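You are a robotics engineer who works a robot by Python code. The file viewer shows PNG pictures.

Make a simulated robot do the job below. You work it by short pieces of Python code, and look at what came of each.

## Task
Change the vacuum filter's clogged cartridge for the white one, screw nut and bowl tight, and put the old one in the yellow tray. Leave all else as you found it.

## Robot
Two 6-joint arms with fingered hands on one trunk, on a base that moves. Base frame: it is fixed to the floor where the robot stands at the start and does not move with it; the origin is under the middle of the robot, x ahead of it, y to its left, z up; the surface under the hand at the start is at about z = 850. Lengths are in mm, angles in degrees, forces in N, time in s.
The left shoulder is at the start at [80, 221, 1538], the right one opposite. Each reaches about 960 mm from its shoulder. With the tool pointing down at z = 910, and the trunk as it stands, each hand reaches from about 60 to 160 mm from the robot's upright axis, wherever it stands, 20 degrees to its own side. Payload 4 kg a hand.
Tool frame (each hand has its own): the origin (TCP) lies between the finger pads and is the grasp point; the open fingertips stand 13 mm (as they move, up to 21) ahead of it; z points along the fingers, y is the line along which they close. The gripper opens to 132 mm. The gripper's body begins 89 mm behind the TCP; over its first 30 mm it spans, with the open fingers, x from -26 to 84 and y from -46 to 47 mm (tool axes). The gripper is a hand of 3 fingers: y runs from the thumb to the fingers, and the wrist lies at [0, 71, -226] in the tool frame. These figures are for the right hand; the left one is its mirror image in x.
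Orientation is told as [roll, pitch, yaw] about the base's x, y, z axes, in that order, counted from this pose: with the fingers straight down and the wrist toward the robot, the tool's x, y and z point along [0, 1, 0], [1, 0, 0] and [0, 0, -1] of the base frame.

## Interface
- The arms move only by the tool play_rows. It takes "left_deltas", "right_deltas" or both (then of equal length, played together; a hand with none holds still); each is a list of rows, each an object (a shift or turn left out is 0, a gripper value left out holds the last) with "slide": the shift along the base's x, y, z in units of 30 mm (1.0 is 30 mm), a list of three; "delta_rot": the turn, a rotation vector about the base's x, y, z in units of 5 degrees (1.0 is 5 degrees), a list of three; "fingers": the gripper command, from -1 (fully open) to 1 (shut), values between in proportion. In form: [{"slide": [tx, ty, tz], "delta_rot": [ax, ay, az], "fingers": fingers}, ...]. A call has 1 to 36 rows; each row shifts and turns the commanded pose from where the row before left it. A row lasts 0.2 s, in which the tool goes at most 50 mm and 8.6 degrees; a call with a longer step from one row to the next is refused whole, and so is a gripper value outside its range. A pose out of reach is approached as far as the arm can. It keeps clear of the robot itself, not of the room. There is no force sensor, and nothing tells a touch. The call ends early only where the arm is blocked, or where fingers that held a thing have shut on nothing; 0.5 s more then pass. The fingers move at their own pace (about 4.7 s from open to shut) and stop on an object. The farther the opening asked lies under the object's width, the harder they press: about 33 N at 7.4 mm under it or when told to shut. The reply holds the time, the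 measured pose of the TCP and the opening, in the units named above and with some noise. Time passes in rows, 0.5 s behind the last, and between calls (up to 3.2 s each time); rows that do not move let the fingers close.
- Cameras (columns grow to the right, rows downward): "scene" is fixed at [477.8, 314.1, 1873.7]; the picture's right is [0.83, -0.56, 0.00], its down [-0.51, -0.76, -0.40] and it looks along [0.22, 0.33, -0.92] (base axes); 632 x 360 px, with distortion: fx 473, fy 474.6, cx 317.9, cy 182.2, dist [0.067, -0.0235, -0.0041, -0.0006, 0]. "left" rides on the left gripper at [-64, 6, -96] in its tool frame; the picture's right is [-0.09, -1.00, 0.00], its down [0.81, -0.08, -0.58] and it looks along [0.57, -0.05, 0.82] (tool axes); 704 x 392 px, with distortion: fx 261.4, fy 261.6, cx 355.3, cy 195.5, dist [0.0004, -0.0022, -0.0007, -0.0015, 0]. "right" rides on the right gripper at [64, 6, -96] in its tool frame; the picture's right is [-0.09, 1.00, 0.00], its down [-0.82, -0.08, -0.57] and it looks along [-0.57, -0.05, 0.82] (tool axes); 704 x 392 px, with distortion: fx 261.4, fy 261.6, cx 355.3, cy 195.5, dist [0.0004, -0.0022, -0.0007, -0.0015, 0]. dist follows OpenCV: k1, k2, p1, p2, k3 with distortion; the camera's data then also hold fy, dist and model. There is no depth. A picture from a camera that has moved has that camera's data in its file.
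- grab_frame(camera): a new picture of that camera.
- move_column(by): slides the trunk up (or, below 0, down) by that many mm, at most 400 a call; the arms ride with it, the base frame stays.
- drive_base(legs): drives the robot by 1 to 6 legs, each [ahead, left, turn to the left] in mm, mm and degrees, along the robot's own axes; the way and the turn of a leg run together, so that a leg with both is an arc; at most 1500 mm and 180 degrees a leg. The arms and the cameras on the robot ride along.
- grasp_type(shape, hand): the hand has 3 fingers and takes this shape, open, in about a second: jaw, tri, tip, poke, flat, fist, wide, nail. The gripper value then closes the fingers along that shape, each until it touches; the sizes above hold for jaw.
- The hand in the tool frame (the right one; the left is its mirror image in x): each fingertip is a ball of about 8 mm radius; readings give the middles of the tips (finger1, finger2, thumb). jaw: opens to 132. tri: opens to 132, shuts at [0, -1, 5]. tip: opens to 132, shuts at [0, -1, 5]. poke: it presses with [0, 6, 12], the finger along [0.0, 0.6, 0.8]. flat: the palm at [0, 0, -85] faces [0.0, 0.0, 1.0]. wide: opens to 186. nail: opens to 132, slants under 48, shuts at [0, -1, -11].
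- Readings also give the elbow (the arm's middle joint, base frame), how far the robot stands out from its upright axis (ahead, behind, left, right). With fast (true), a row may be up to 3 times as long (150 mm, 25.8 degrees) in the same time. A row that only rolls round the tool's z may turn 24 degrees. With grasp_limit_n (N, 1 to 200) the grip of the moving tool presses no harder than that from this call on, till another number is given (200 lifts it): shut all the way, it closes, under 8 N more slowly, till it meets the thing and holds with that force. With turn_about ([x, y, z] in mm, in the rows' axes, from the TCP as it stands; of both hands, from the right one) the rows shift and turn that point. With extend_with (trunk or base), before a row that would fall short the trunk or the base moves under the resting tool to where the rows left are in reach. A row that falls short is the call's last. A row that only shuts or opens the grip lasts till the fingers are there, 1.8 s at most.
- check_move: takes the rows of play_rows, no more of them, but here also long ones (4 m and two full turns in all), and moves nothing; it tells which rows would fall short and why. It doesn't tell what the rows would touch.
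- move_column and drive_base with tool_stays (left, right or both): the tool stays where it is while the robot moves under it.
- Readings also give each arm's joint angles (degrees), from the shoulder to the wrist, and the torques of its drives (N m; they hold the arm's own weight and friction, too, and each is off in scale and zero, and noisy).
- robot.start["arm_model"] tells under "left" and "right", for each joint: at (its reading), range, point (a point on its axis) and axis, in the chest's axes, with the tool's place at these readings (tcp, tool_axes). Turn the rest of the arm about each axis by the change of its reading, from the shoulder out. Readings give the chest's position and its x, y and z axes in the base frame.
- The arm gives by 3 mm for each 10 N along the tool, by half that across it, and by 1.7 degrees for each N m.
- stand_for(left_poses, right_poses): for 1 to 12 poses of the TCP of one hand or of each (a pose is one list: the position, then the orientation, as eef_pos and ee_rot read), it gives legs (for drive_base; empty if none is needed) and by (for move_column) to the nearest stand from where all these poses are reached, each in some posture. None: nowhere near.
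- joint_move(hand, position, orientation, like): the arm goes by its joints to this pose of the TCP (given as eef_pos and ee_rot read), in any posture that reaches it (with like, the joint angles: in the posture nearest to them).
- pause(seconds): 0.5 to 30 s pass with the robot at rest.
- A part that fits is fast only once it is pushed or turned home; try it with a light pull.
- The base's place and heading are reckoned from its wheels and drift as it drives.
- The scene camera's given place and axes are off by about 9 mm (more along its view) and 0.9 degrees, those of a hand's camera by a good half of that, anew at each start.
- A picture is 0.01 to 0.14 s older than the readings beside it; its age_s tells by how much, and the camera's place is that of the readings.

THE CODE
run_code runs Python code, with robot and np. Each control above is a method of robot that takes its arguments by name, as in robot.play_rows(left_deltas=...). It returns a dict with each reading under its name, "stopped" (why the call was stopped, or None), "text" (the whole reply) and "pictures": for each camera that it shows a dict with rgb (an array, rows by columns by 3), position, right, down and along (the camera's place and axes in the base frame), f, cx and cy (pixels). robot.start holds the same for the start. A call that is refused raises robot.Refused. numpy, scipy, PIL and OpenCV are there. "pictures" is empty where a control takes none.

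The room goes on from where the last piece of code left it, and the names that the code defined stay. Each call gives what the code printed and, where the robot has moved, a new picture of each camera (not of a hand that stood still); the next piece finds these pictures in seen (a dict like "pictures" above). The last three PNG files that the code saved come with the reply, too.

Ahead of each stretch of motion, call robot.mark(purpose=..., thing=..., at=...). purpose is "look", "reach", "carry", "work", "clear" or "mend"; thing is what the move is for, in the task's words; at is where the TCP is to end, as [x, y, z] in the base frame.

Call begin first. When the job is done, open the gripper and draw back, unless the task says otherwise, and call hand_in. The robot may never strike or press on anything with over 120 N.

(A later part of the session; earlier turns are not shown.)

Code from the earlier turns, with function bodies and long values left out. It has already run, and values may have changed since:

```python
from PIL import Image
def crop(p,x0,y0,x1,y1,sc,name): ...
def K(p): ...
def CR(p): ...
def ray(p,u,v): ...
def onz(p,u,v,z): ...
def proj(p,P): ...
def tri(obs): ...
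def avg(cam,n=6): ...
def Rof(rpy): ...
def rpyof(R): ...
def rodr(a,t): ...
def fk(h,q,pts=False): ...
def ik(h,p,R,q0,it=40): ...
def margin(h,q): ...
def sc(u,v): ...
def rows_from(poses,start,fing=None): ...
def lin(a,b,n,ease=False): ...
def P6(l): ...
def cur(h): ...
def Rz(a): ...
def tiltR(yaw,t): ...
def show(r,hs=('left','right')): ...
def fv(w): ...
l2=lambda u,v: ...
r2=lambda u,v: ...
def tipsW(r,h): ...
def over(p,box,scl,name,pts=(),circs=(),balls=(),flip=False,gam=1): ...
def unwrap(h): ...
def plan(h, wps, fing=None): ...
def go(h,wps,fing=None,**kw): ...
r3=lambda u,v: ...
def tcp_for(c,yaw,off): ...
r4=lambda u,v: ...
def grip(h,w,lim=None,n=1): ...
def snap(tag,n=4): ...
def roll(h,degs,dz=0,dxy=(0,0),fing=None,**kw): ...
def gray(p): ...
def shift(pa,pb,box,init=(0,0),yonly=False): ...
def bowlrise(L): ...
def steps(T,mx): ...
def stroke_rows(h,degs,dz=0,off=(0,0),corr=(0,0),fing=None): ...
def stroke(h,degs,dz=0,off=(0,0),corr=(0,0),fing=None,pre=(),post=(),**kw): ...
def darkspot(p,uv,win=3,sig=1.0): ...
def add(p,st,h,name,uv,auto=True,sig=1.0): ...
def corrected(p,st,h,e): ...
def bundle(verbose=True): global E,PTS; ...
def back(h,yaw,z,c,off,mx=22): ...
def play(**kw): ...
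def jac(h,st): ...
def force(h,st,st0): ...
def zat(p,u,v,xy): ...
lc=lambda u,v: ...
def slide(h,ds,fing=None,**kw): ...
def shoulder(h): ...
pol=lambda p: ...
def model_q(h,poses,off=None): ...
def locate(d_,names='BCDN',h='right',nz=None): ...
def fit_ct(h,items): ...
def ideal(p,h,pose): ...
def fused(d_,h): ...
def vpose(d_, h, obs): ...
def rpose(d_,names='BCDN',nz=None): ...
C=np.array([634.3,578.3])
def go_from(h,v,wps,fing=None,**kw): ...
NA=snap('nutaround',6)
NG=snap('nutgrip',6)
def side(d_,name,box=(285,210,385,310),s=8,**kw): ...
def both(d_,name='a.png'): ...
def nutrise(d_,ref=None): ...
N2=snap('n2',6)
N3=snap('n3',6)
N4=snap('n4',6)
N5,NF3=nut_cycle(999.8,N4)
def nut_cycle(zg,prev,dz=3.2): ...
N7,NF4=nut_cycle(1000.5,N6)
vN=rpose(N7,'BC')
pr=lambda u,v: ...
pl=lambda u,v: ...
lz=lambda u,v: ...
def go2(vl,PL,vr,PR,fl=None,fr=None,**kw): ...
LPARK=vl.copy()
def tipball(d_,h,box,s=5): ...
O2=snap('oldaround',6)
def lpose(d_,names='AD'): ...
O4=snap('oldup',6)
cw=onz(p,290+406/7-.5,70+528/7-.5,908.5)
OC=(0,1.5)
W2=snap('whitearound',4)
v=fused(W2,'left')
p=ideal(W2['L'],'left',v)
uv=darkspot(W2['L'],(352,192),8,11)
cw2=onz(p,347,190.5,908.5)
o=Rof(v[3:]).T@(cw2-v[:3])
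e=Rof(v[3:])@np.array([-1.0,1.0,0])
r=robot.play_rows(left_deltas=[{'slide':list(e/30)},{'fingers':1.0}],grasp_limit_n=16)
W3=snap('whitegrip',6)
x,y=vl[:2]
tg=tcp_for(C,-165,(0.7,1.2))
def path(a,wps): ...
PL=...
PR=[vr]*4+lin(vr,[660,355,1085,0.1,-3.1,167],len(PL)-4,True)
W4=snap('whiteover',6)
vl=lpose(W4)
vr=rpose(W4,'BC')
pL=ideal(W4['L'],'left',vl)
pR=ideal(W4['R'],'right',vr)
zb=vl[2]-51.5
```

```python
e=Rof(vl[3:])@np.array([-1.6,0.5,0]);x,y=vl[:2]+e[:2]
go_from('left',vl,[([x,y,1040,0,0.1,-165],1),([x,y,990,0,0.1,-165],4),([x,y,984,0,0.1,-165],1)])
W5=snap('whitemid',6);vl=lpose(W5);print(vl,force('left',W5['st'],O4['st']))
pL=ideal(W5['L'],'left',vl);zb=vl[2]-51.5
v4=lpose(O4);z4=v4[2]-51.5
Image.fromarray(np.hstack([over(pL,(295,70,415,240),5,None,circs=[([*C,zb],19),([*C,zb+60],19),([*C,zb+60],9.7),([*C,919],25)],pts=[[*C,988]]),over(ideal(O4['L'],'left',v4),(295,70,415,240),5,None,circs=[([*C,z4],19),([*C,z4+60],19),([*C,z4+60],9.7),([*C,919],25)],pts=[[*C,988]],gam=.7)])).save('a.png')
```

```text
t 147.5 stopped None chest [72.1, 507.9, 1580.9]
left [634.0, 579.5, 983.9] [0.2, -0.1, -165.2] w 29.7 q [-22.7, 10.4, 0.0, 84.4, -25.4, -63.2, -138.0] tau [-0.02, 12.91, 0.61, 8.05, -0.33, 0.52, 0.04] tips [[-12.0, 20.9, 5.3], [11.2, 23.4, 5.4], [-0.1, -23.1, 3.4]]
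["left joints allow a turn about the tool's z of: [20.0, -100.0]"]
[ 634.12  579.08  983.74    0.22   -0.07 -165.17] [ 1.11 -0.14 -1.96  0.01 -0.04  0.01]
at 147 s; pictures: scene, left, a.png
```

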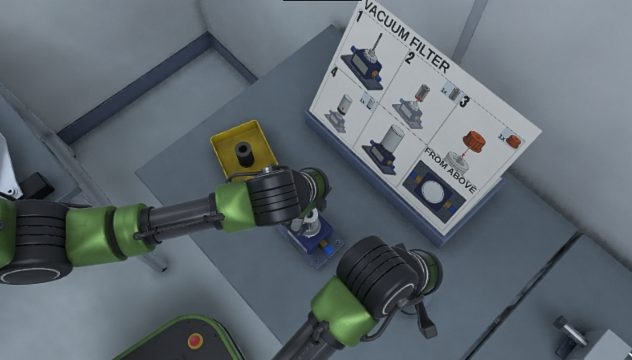

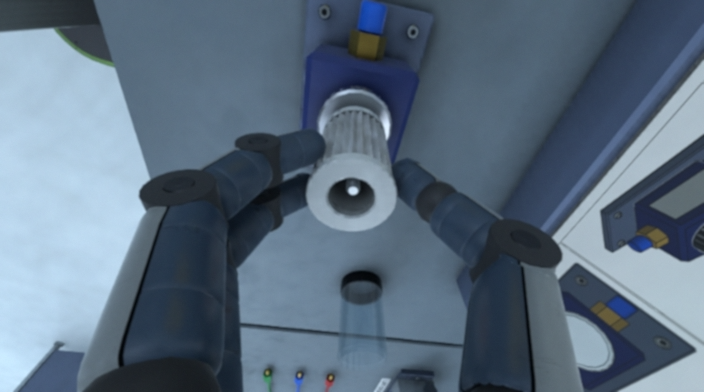

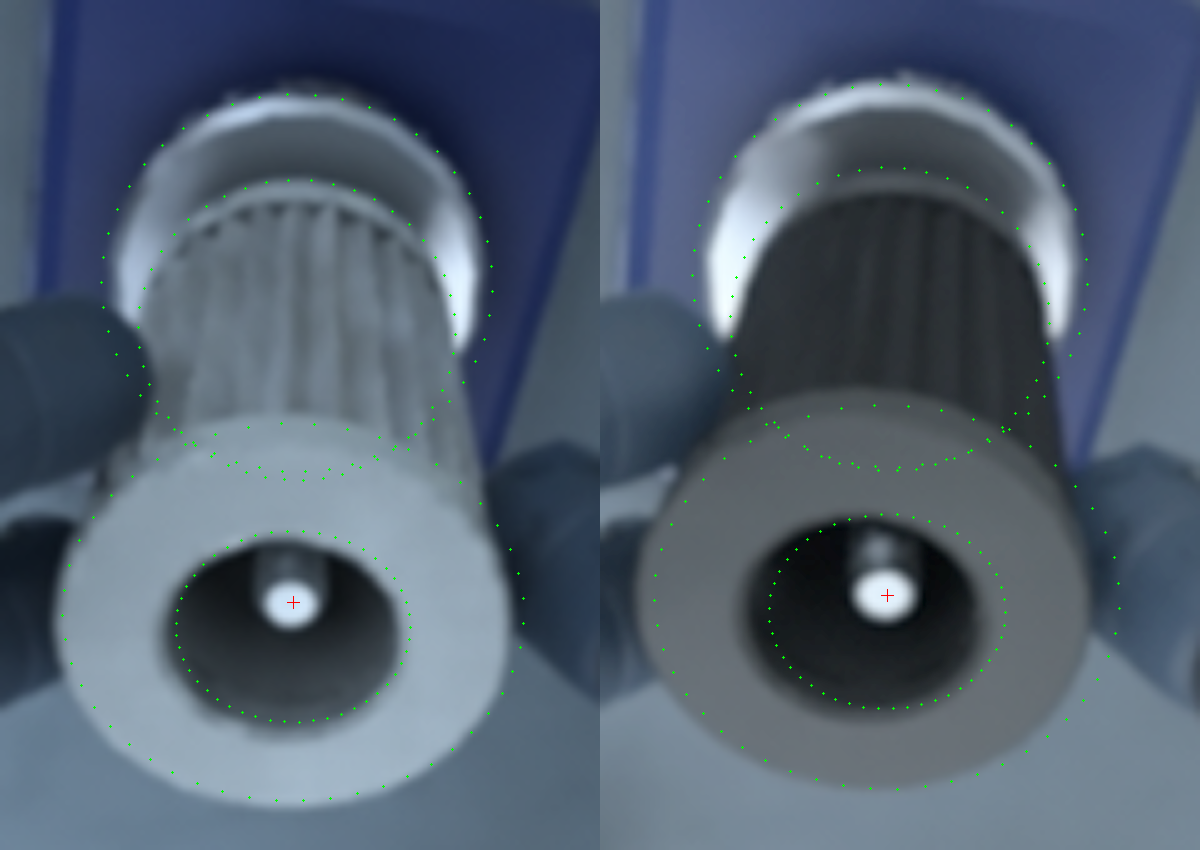

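```python
slide('left',[[0.2,0,-4],[0.1,0,-4],[0,0,-3],[0,0,-3],[0,0,-2.5]])
W6=snap('whitehome',6);vl=lpose(W6);print(vl,force('left',W6['st'],O2['st']))
def cartcheck(d_,gam=1):
    v=lpose(d_);return over(ideal(d_['L'],'left',v),(295,70,415,240),5,None,circs=[([*C,919],19),([*C,979],19),([*C,979],9.7)],pts=[[*C,988]],gam=gam)
Image.fromarray(np.hstack([cartcheck(W6),cartcheck(O2,.7)])).save('a.png')
over(W6['R'],(370,200,460,320),7,'b.png',flip=True,gam=.8);
```

```text
t 149.0 stopped None chest [73.0, 508.1, 1582.2]
left [631.3, 580.4, 968.5] [0.3, 0.0, -165.2] w 30.1 q [-22.6, 10.5, 0.0, 81.7, -25.9, -60.7, -136.8] tau [0.4, 11.52, 0.49, 6.25, -0.02, 0.23, -0.03] tips [[-12.0, 20.9, 5.3], [11.4, 22.6, 5.4], [-0.1, -23.1, 3.4]]
[ 633.72  579.64  968.44    0.31    0.08 -165.28] [-0.34 -0.04 -3.7  -0.05  0.02 -0.09]
at 149 s; pictures: scene, left, a.png, b.png
```

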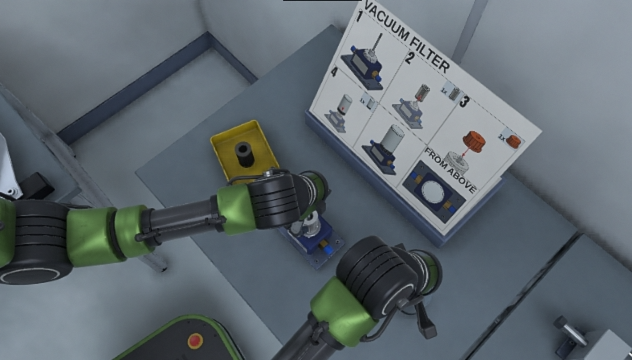

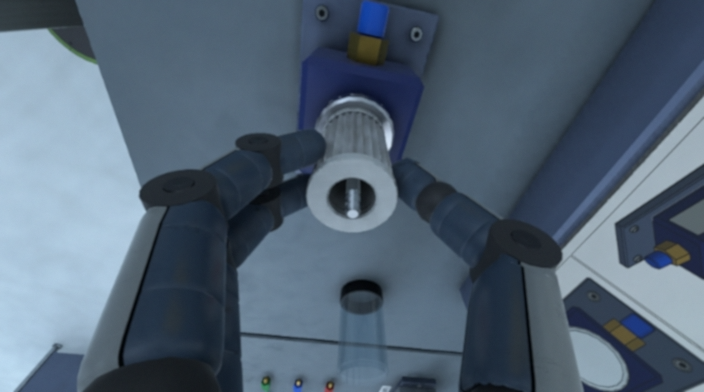

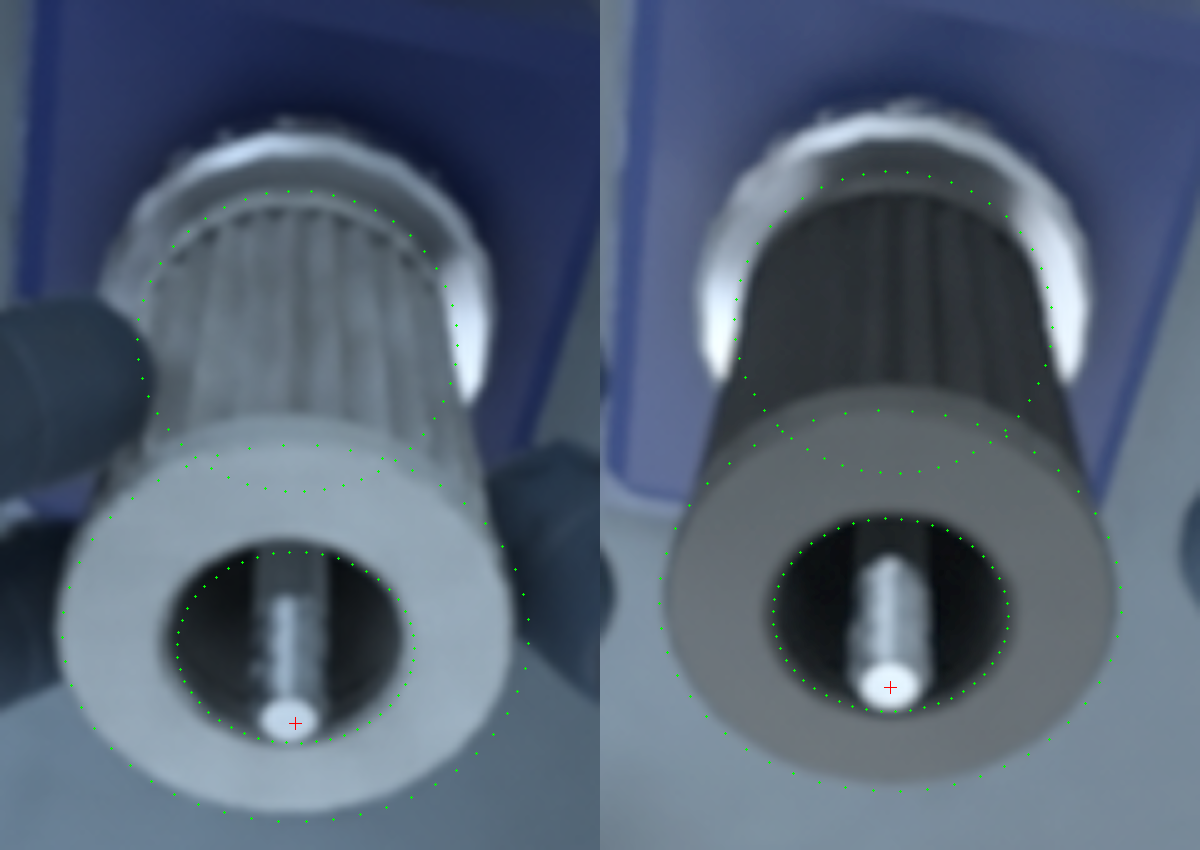

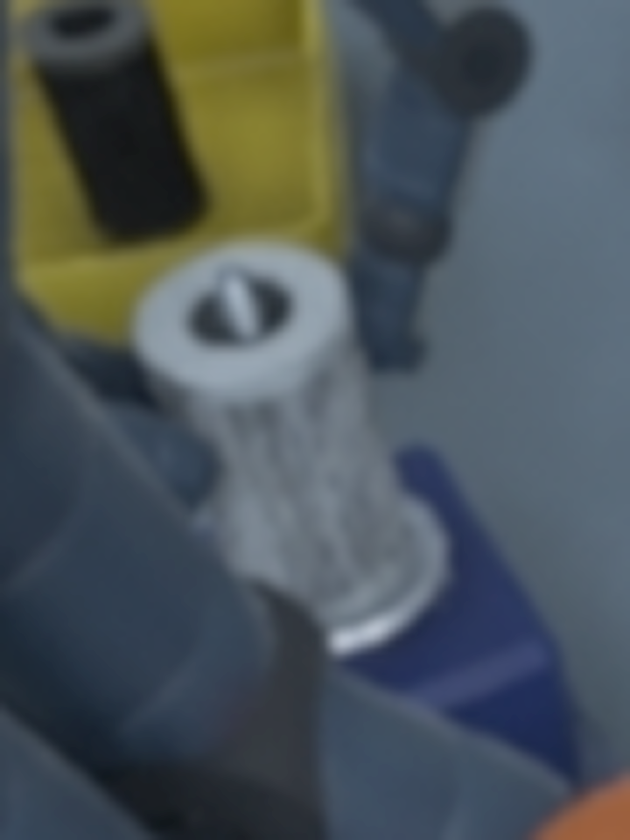

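```python
robot.mark(purpose='clear',thing='white cartridge',at=[508,718,1002])
grip('left',56);W7=snap('whitefree',6);vl=lpose(W7);vr=fused(W7,'right');print(vl)
Image.fromarray(np.hstack([cartcheck(W7),cartcheck(O2,.7)])).save('b.png')
x,y=vl[:2];LP=LPARK.copy();print(LP)
PL=path(vl,[([x,y,982,0,0,-165],1),([x,y,1015,0,0,-165],2)]);m=12
seg=lin(PL[-1],LP,m,True)
PL+=[s_+[0,0,24*np.sin(np.pi*(i+1)/m),0,0,0] for i,s_ in enumerate(seg)]+[LP]*3
PR=[vr]*7+path(vr,[([637,572,1040,0.2,-3.1,194],9,True),([635.6,579.3,1016,0.2,-3.1,195],2)])
robot.mark(purpose='carry',thing='nut onto the rod',at=[635.6,579.3,1001])
go2(vl,PL,vr,PR,fl=[None]*3+[fv(100)]*15)
M1=snap('nutover',8);v=rpose(M1,'BC');print(v,vN,locate(M1,'N',nz=v[2]-2.4),locate(N7,'N',nz=1001.7))
both(M1)
```

```text
t 150.1 stopped None chest [73.5, 508.0, 1581.2]
left [632.9, 579.1, 966.9] [0.2, -0.1, -165.2] w 55.4 q [-22.7, 10.4, 0.0, 81.6, -26.0, -60.6, -136.8] tau [0.02, 13.0, 0.6, 7.98, -0.27, 0.39, 0.0] tips [[-12.3, 34.2, 5.4], [12.9, 35.1, 5.3], [-0.9, -36.9, 4.0]]
[ 633.47  579.76  966.88    0.14   -0.02 -165.24]
[ 507.62  718.03 1002.02   29.78   -0.28 -134.38]
t 154.4 stopped None chest [72.2, 508.6, 1582.2]
left [506.8, 720.9, 1003.3] [29.8, -0.3, -134.0] w 100.6 q [3.5, -23.2, 0.0, 115.7, -11.2, -45.4, -122.9] tau [-0.13, 2.31, 0.47, 8.31, 0.01, 0.61, 0.11] tips [[-11.8, 58.1, 5.3], [11.7, 58.6, 6.0], [0.0, -59.1, 4.0]]
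right [638.0, 577.0, 1014.9] [0.3, -3.3, -164.9] w 19.7 q [-31.9, 19.8, 0.0, 77.1, -12.1, -62.0, -160.2] tau [-0.49, 13.66, 0.45, 8.68, -0.44, 1.01, -0.09] tips [[12.6, 16.0, 5.1], [-11.5, 16.1, 5.0], [0.5, -18.1, 2.8]]
["left joints allow a turn about the tool's z of: [20.0, -100.0]", "right joints allow a turn about the tool's z of: [130.0, -10.0]"]
[ 637.29  578.22 1015.39    0.25   -3.25 -164.9 ] [ 635.66  579.34 1004.07    0.25   -3.07 -165.11] {'N': (array([ 1.57, -0.68]), array([360.44, 186.44]))} {'N': (array([-0.23,  0.81]), array([362.19, 186.31]))}
at 154 s; pictures: scene, right, left, b.png, a.png
```

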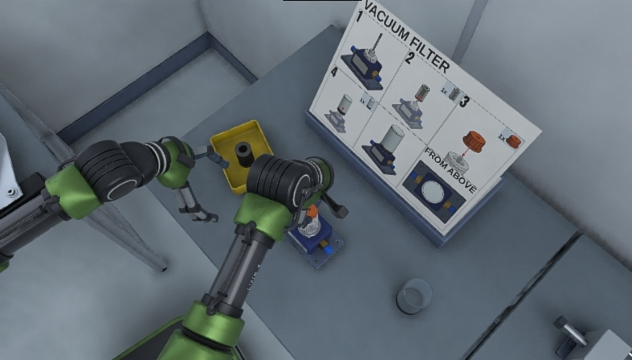

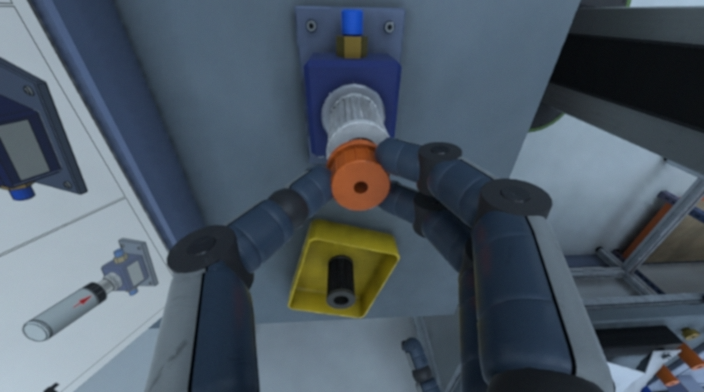

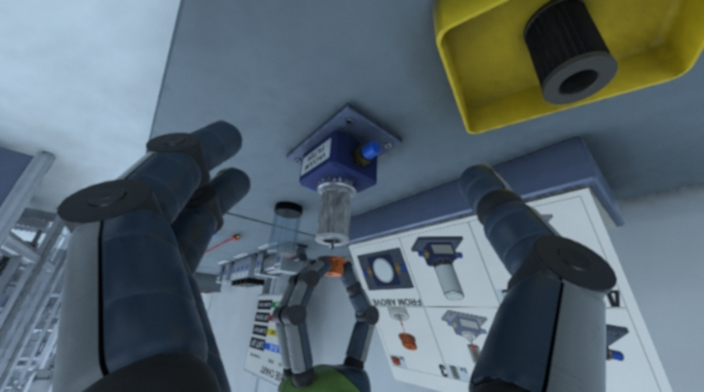

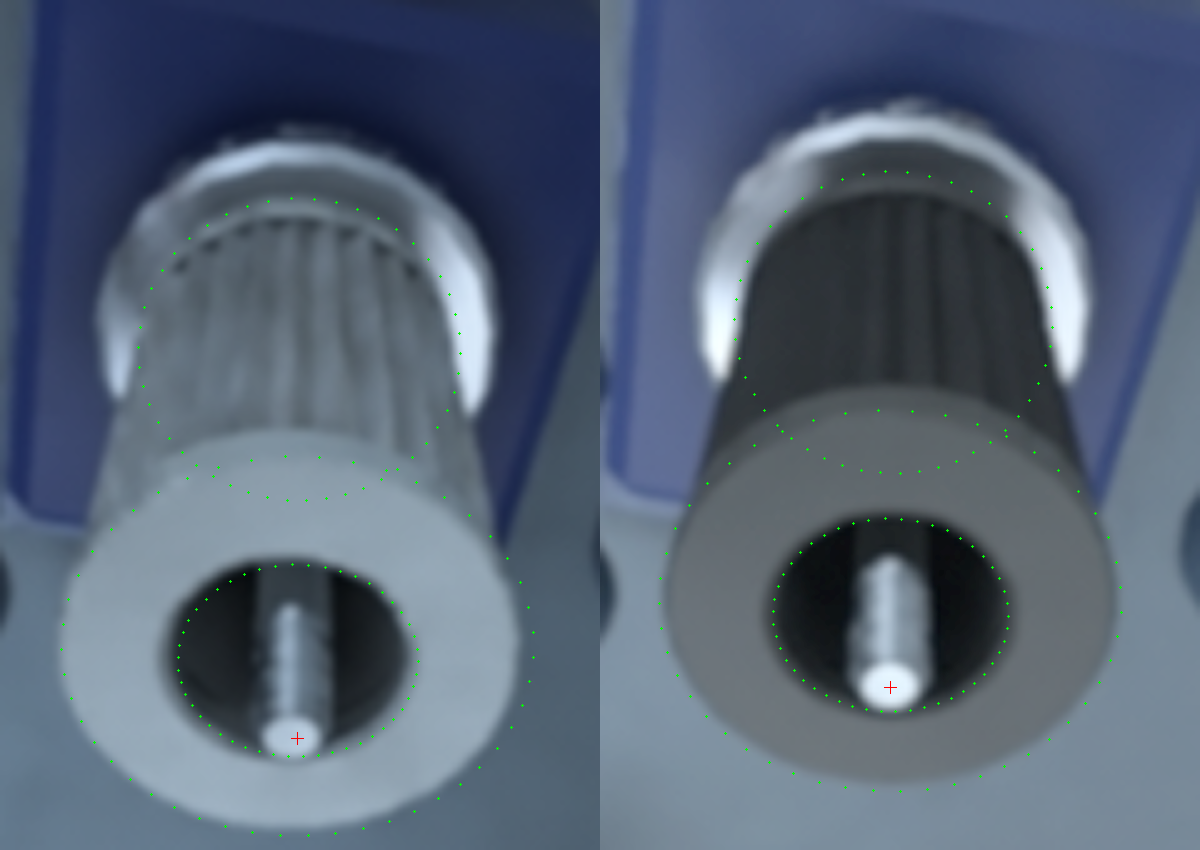

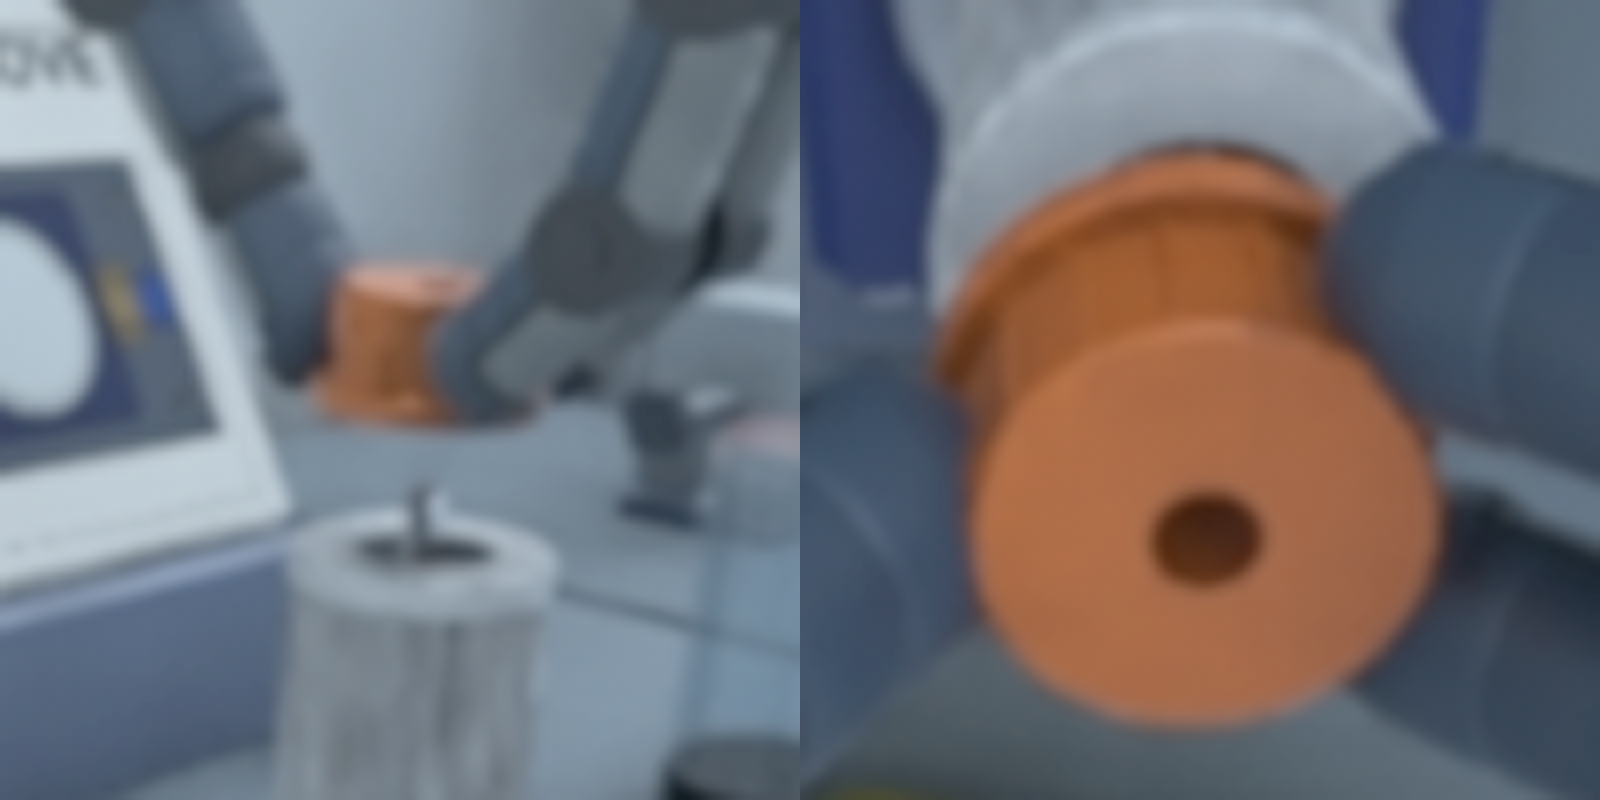

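```python
def nutxy(d_,names='BC',dzn=2.4):
    v=rpose(d_,names);p=ideal(d_['R'],'right',v);uv=darkspot(d_['R'],(361,186),6,3);return v,onz(p,*uv,v[2]-dzn),uv
ref=np.mean([nutxy(d_,dzn=rpose(d_,'BC')[2]-(994.7+k_))[1][:2] for d_,k_ in((N2,.92),(N3,1.84),(N4,2.76),(N5,3.68),(N7,7.0))],0);print(ref,nutxy(N7),nutxy(M1))
e=ref-nutxy(M1)[1][:2]
slide('right',[[e[0]*.7,e[1]*.7,-3.5],[e[0]*.3,e[1]*.3,-2.7]])
M2=snap('nuttip',8);print(nutxy(M2));both(M2)
```

```text
[634.23 578.26] (array([ 635.66,  579.34, 1004.07,    0.25,   -3.07, -165.11]), array([ 634.12,  578.63, 1001.67]), array([362.19, 186.31])) (array([ 637.29,  578.22, 1015.39,    0.25,   -3.25, -164.9 ]), array([ 636.51,  577.68, 1012.99]), array([360.44, 186.44]))
t 155.1 stopped None chest [72.2, 508.5, 1582.2]
right [635.6, 578.8, 1011.3] [0.3, -3.3, -164.9] w 19.7 q [-32.1, 19.8, 0.0, 76.5, -12.3, -61.4, -159.8] tau [-1.15, 13.45, -0.37, 8.47, -0.6, 1.02, 0.02] tips [[12.6, 16.0, 5.1], [-11.5, 16.1, 5.0], [0.5, -18.1, 2.8]]
(array([ 635.78,  579.3 , 1010.92,    0.27,   -3.26, -164.91]), array([ 634.93,  578.81, 1008.52]), array([360.56, 186.56]))
at 155 s; pictures: scene, right, a.png
```

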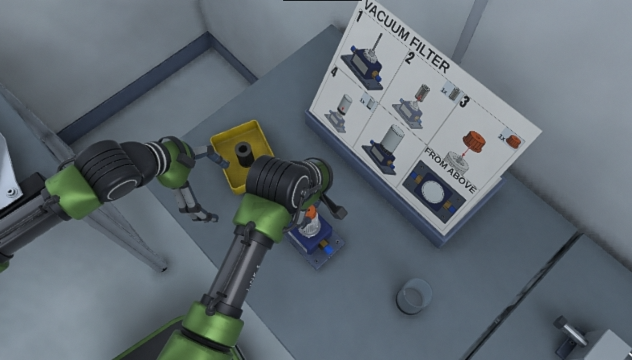

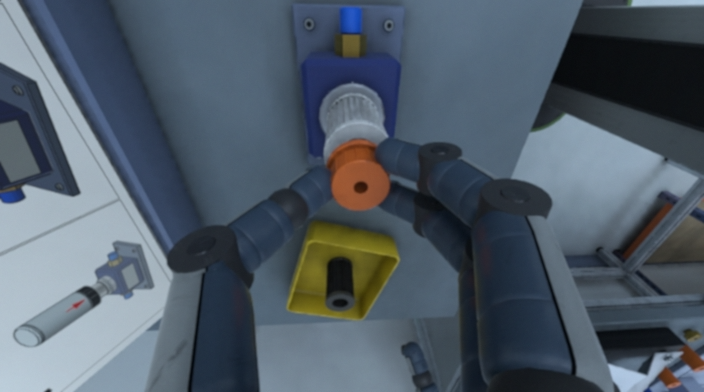

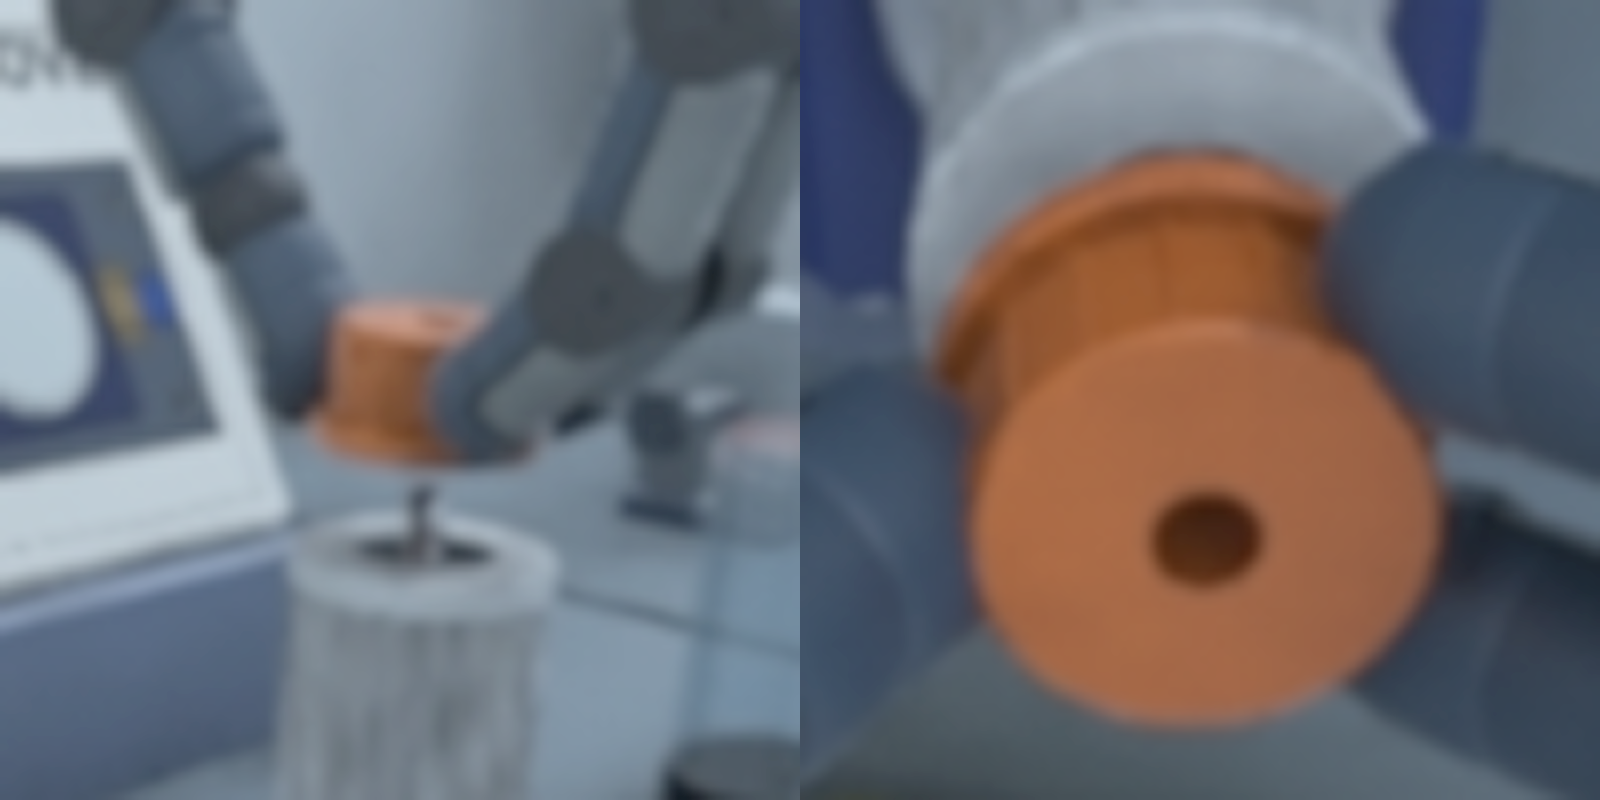

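```python
slide('right',[[-.4,-.5,-3],[0,0,-2.5],[0,0,-2],[0,0,-1.5],[0,0,-1.2]])
M3=snap('nuton',8);print(nutxy(M3),force('right',M3['st'],N7['st']));both(M3)
```

```text
t 156.7 stopped None chest [71.4, 509.3, 1580.5]
right [635.3, 578.2, 1000.1] [0.3, -3.3, -164.9] w 19.5 q [-32.2, 19.7, 0.0, 74.8, -12.6, -59.8, -159.3] tau [-1.4, 13.19, -0.26, 7.4, -0.01, 0.93, 0.15] tips [[12.6, 16.0, 5.1], [-11.9, 15.3, 4.6], [-0.2, -19.0, 3.8]]
(array([ 634.85,  579.06, 1000.63,    0.33,   -3.32, -164.93]), array([634.4 , 578.23, 998.23]), array([359.81, 185.81])) [-0.68  1.69 -2.53 -0.05  0.01 -0.11]
at 157 s; pictures: scene, right, a.png
```

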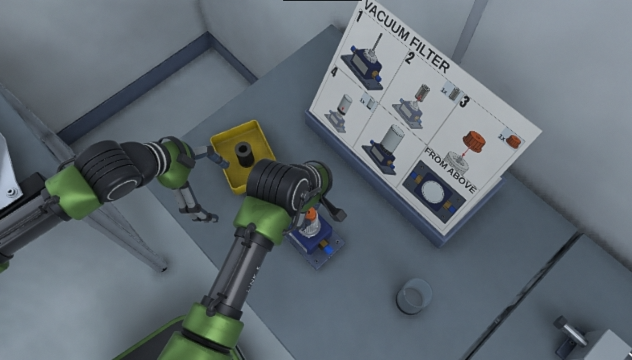

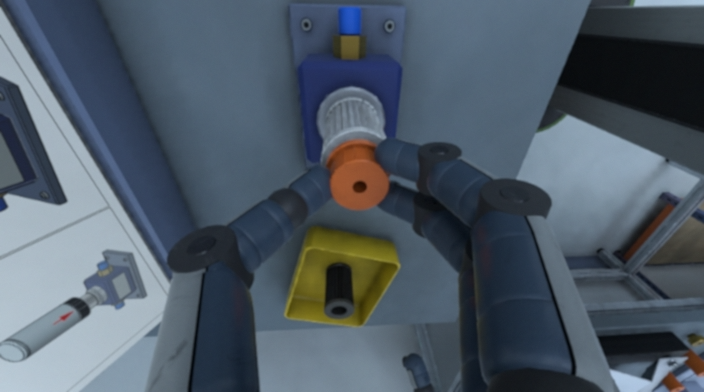

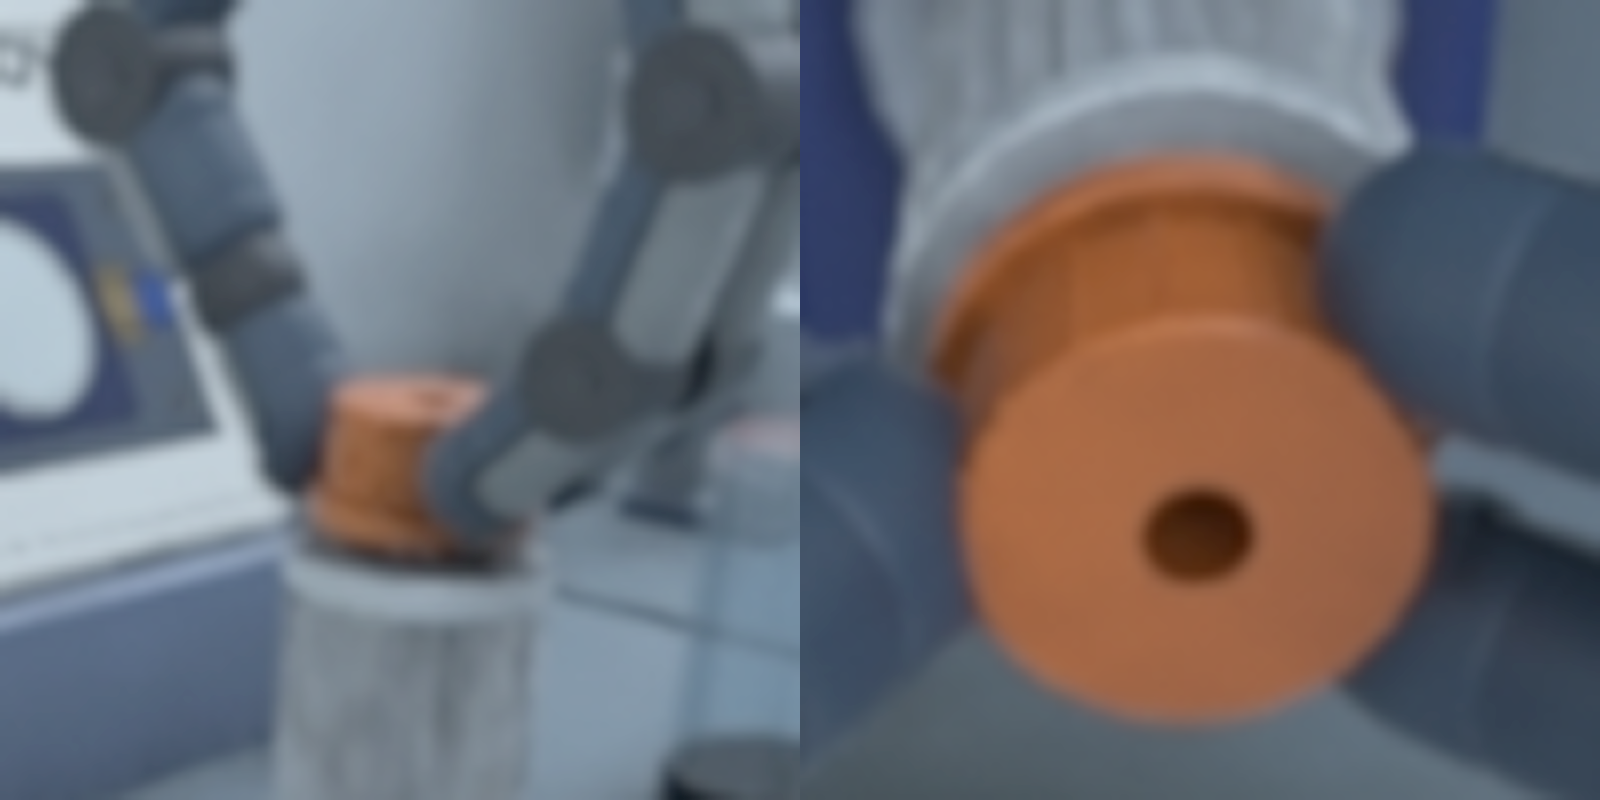

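```python
robot.mark(purpose='work',thing='nut (screw tight)',at=[635,579,997])
stroke('right',steps(-331,16),dz=-1.8,off=(0.3,0.7))
M4=snap('m4',8);print(nutxy(M4),force('right',M4['st'],NA['st']),nutrise(M4,M3));both(M4)
```

```text
t 161.9 stopped None chest [71.9, 509.6, 1580.4]
right [634.7, 576.5, 998.9] [0.6, -3.0, -135.7] w 19.5 q [-28.9, 19.2, 0.0, 75.4, 9.7, -58.8, 162.9] tau [-1.94, 12.38, 0.4, 7.24, 0.5, 0.66, 0.15] tips [[12.6, 16.0, 5.1], [-11.9, 15.3, 4.6], [0.0, -18.7, 3.4]]
["right joints allow a turn about the tool's z of: [0.0, -120.0]"]
(array([ 634.21,  578.6 ,  999.53,    0.49,   -2.97, -135.72]), array([634.13, 578.15, 997.13]), array([359.31, 186.69])) [-0.78  2.24 -3.94  0.05  0.03  0.05] (array([-0.27, -0.03]), np.float64(-1.125027906515694))
at 162 s; pictures: scene, right, a.png
```

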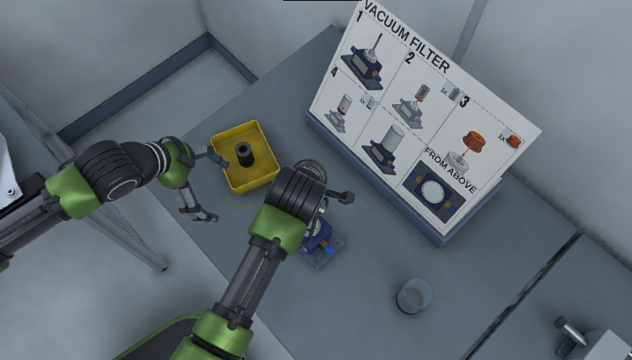

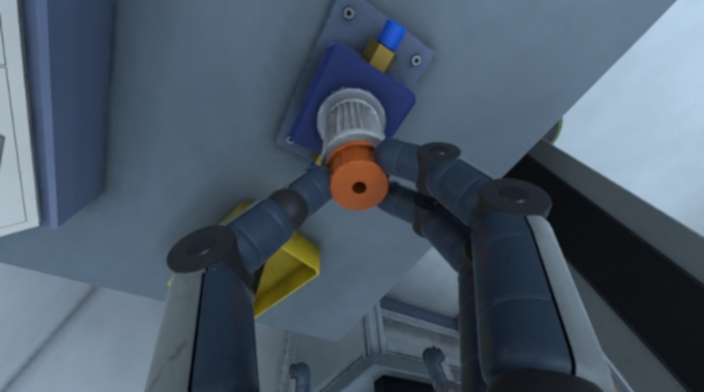

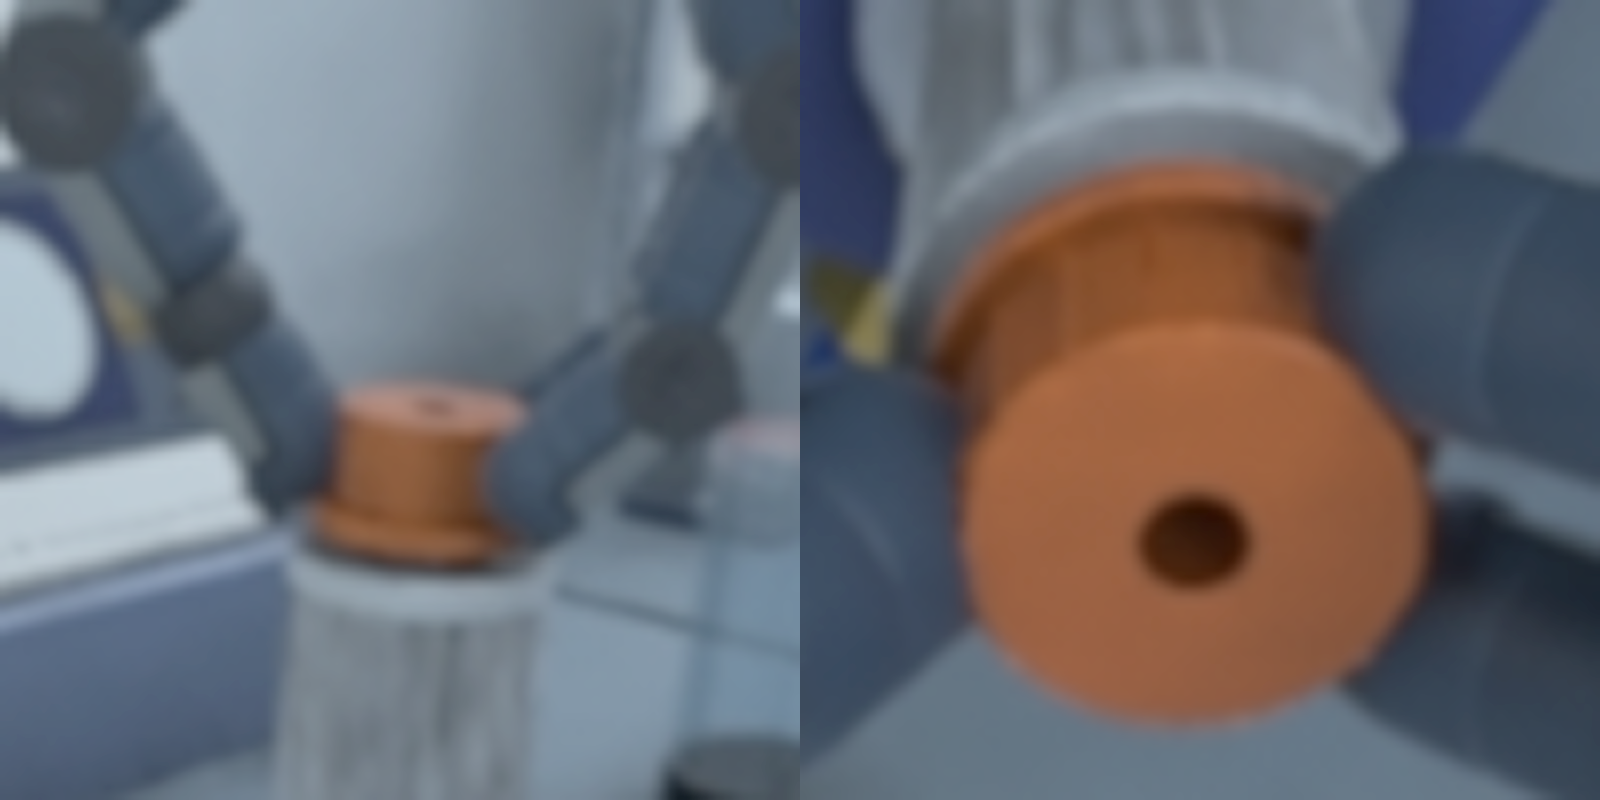

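```python
ON=(0.3,0.9)
def nut_regrip(zg):
    grip('right',38);F=snap('mf',6);v=rpose(F,'BC');print('rise',nutrise(F),v)
    stroke('right',steps(331,22),dz=zg-v[2],off=ON,corr=0.6*(tcp_for(C,-136,ON)-v[:2]))
    d0_=snap('ma',6);v=rpose(d0_,'BC');e=np.r_[tcp_for(C,195,ON),zg]-v[:3];print(v,e)
    assert abs(v[5]+165)<2
    r=robot.play_rows(right_deltas=([{'slide':list(e*.8/30)}] if np.linalg.norm(e)>1.6 else [])+[{'fingers':1.0}],grasp_limit_n=25);show(r,('right',))
    d=snap('mg',6);print(force('right',d['st'],d0_['st']),nutxy(d));return F,d0_,d
for zg in(999.6,998.7):
    F,A0,G=nut_regrip(zg)
    stroke('right',steps(-331,18),dz=-1.4,off=ON)
    M5=snap('m',8);print(nutxy(M5),force('right',M5['st'],F['st']),nutrise(M5,M4),nutrise(M5,NG))
both(M5)
```

```text
t 163.2 stopped None chest [71.5, 509.7, 1580.4]
right [633.3, 580.3, 998.1] [0.3, -3.0, -135.7] w 39.2 q [-28.9, 19.0, 0.0, 75.5, 9.8, -58.6, 162.9] tau [-0.14, 14.37, -0.24, 7.89, -0.18, 1.01, -0.09] tips [[11.6, 27.1, 4.8], [-12.5, 26.6, 5.5], [0.1, -27.5, 4.0]]
rise (array([-0.54, -0.25]), np.float64(2.3000426004380703)) [ 633.43  578.74  998.77    0.4    -3.03 -135.69]
t 167.3 stopped None chest [70.7, 508.4, 1583.0]
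right [634.4, 578.8, 1000.0] [0.5, -3.1, -164.7] w 39.1 q [-32.2, 19.5, 0.0, 75.0, -12.8, -59.4, -159.3] tau [-0.4, 13.93, 0.21, 9.1, -0.43, 0.86, -0.1] tips [[11.6, 27.1, 4.8], [-12.5, 26.6, 5.5], [0.1, -27.5, 4.0]]
["right joints allow a turn about the tool's z of: [120.0, -10.0]"]
[ 634.78  579.29 1000.7     0.41   -2.94 -164.77] [ 0.32 -0.46 -1.1 ]
t 168.9 stopped None chest [72.0, 508.6, 1582.0]
right [634.7, 577.8, 999.3] [0.3, -3.3, -164.9] w 19.4 q [-32.2, 19.6, 0.0, 74.8, -12.7, -59.5, -159.1] tau [-1.14, 14.12, -0.29, 8.8, -0.36, 0.74, -0.12] tips [[12.4, 15.5, 5.0], [-11.7, 16.9, 4.5], [0.5, -18.9, 3.2]]
[-0.84  0.24  0.4  -0.03 -0.    0.06] (array([ 634.96,  579.25,  999.51,    0.29,   -3.18, -164.9 ]), array([634.13, 578.63, 997.11]), array([360.56, 186.31]))
t 173.5 stopped None chest [72.6, 509.5, 1582.0]
right [633.5, 578.2, 997.5] [0.2, -3.4, -135.7] w 19.9 q [-28.9, 19.6, 0.0, 74.6, 9.8, -58.7, 162.9] tau [-0.72, 13.74, 0.04, 8.32, -0.12, 1.18, -0.02] tips [[12.4, 15.5, 5.0], [-11.7, 16.9, 4.5], [0.5, -18.9, 3.2]]
["right joints allow a turn about the tool's z of: [0.0, -120.0]"]
(array([ 634.41,  579.36,  998.13,    0.25,   -3.32, -135.7 ]), array([633.65, 578.57, 995.73]), array([360.94, 186.94])) [ 0.28  0.87 -0.76 -0.01 -0.03 -0.05] (array([0.04, 0.14]), np.float64(-0.8005318403798725)) (array([-0.18, -0.33]), np.float64(1.4883910901690038))
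t 174.8 stopped None chest [72.9, 509.4, 1582.0]
right [634.0, 577.9, 996.7] [0.4, -3.2, -135.6] w 39.2 q [-29.0, 19.4, 0.0, 74.7, 9.8, -58.3, 162.8] tau [-0.35, 14.91, -0.08, 8.88, -0.18, 0.95, -0.09] tips [[12.0, 26.9, 5.0], [-11.8, 27.1, 5.4], [-0.3, -27.5, 4.1]]
rise (array([-0.51, -0.22]), np.float64(1.400236356484865)) [ 634.68  579.32  997.41    0.4    -3.11 -135.6 ]
t 178.7 stopped None chest [73.1, 509.4, 1582.0]
right [635.6, 578.0, 1000.6] [0.4, -3.0, -164.7] w 37.8 q [-32.1, 19.4, 0.0, 75.2, -12.6, -59.5, -159.6] tau [-0.01, 13.43, 0.01, 9.16, -0.38, 1.03, -0.1] tips [[12.0, 26.9, 5.0], [-11.8, 27.1, 5.4], [-0.3, -27.5, 4.1]]
["right joints allow a turn about the tool's z of: [120.0, -10.0]"]
[ 634.95  578.26 1000.21    0.43   -2.95 -164.7 ] [ 0.14  0.56 -1.51]
t 180.7 stopped None chest [72.1, 509.9, 1580.9]
right [634.3, 578.7, 998.1] [0.3, -3.1, -164.8] w 19.6 q [-32.2, 19.5, 0.0, 74.8, -12.6, -59.2, -159.3] tau [-0.68, 13.53, 0.47, 8.43, -0.27, 0.3, -0.14] tips [[12.3, 15.9, 5.3], [-11.8, 16.4, 5.0], [-0.8, -17.7, 3.9]]
[-3.4  -1.08  2.25 -0.04  0.02  0.  ] (array([ 634.85,  579.2 ,  998.46,    0.25,   -3.05, -164.81]), array([634.16, 578.53, 996.06]), array([360.31, 186.19]))
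t 185.2 stopped None chest [70.2, 509.2, 1581.6]
right [634.8, 579.1, 997.1] [0.0, -3.4, -135.5] w 19.6 q [-28.7, 19.7, 0.0, 74.1, 10.5, -58.6, 162.4] tau [-0.78, 12.9, 0.02, 7.72, -0.12, 1.5, -0.15] tips [[12.1, 17.0, 5.6], [-11.8, 16.4, 5.0], [0.1, -18.2, 2.7]]
["right joints allow a turn about the tool's z of: [0.0, -120.0]"]
(array([ 634.66,  579.73,  997.47,   -0.03,   -3.34, -135.48]), array([633.88, 578.7 , 995.07]), array([361.31, 186.56])) [ 2.98  2.45 -6.51  0.01 -0.02  0.03] (array([0.28, 0.06]), np.float64(-1.9864992232083758)) (array([ 0.05, -0.41]), np.float64(0.3754106857678349))
at 185 s; pictures: scene, a.png
```

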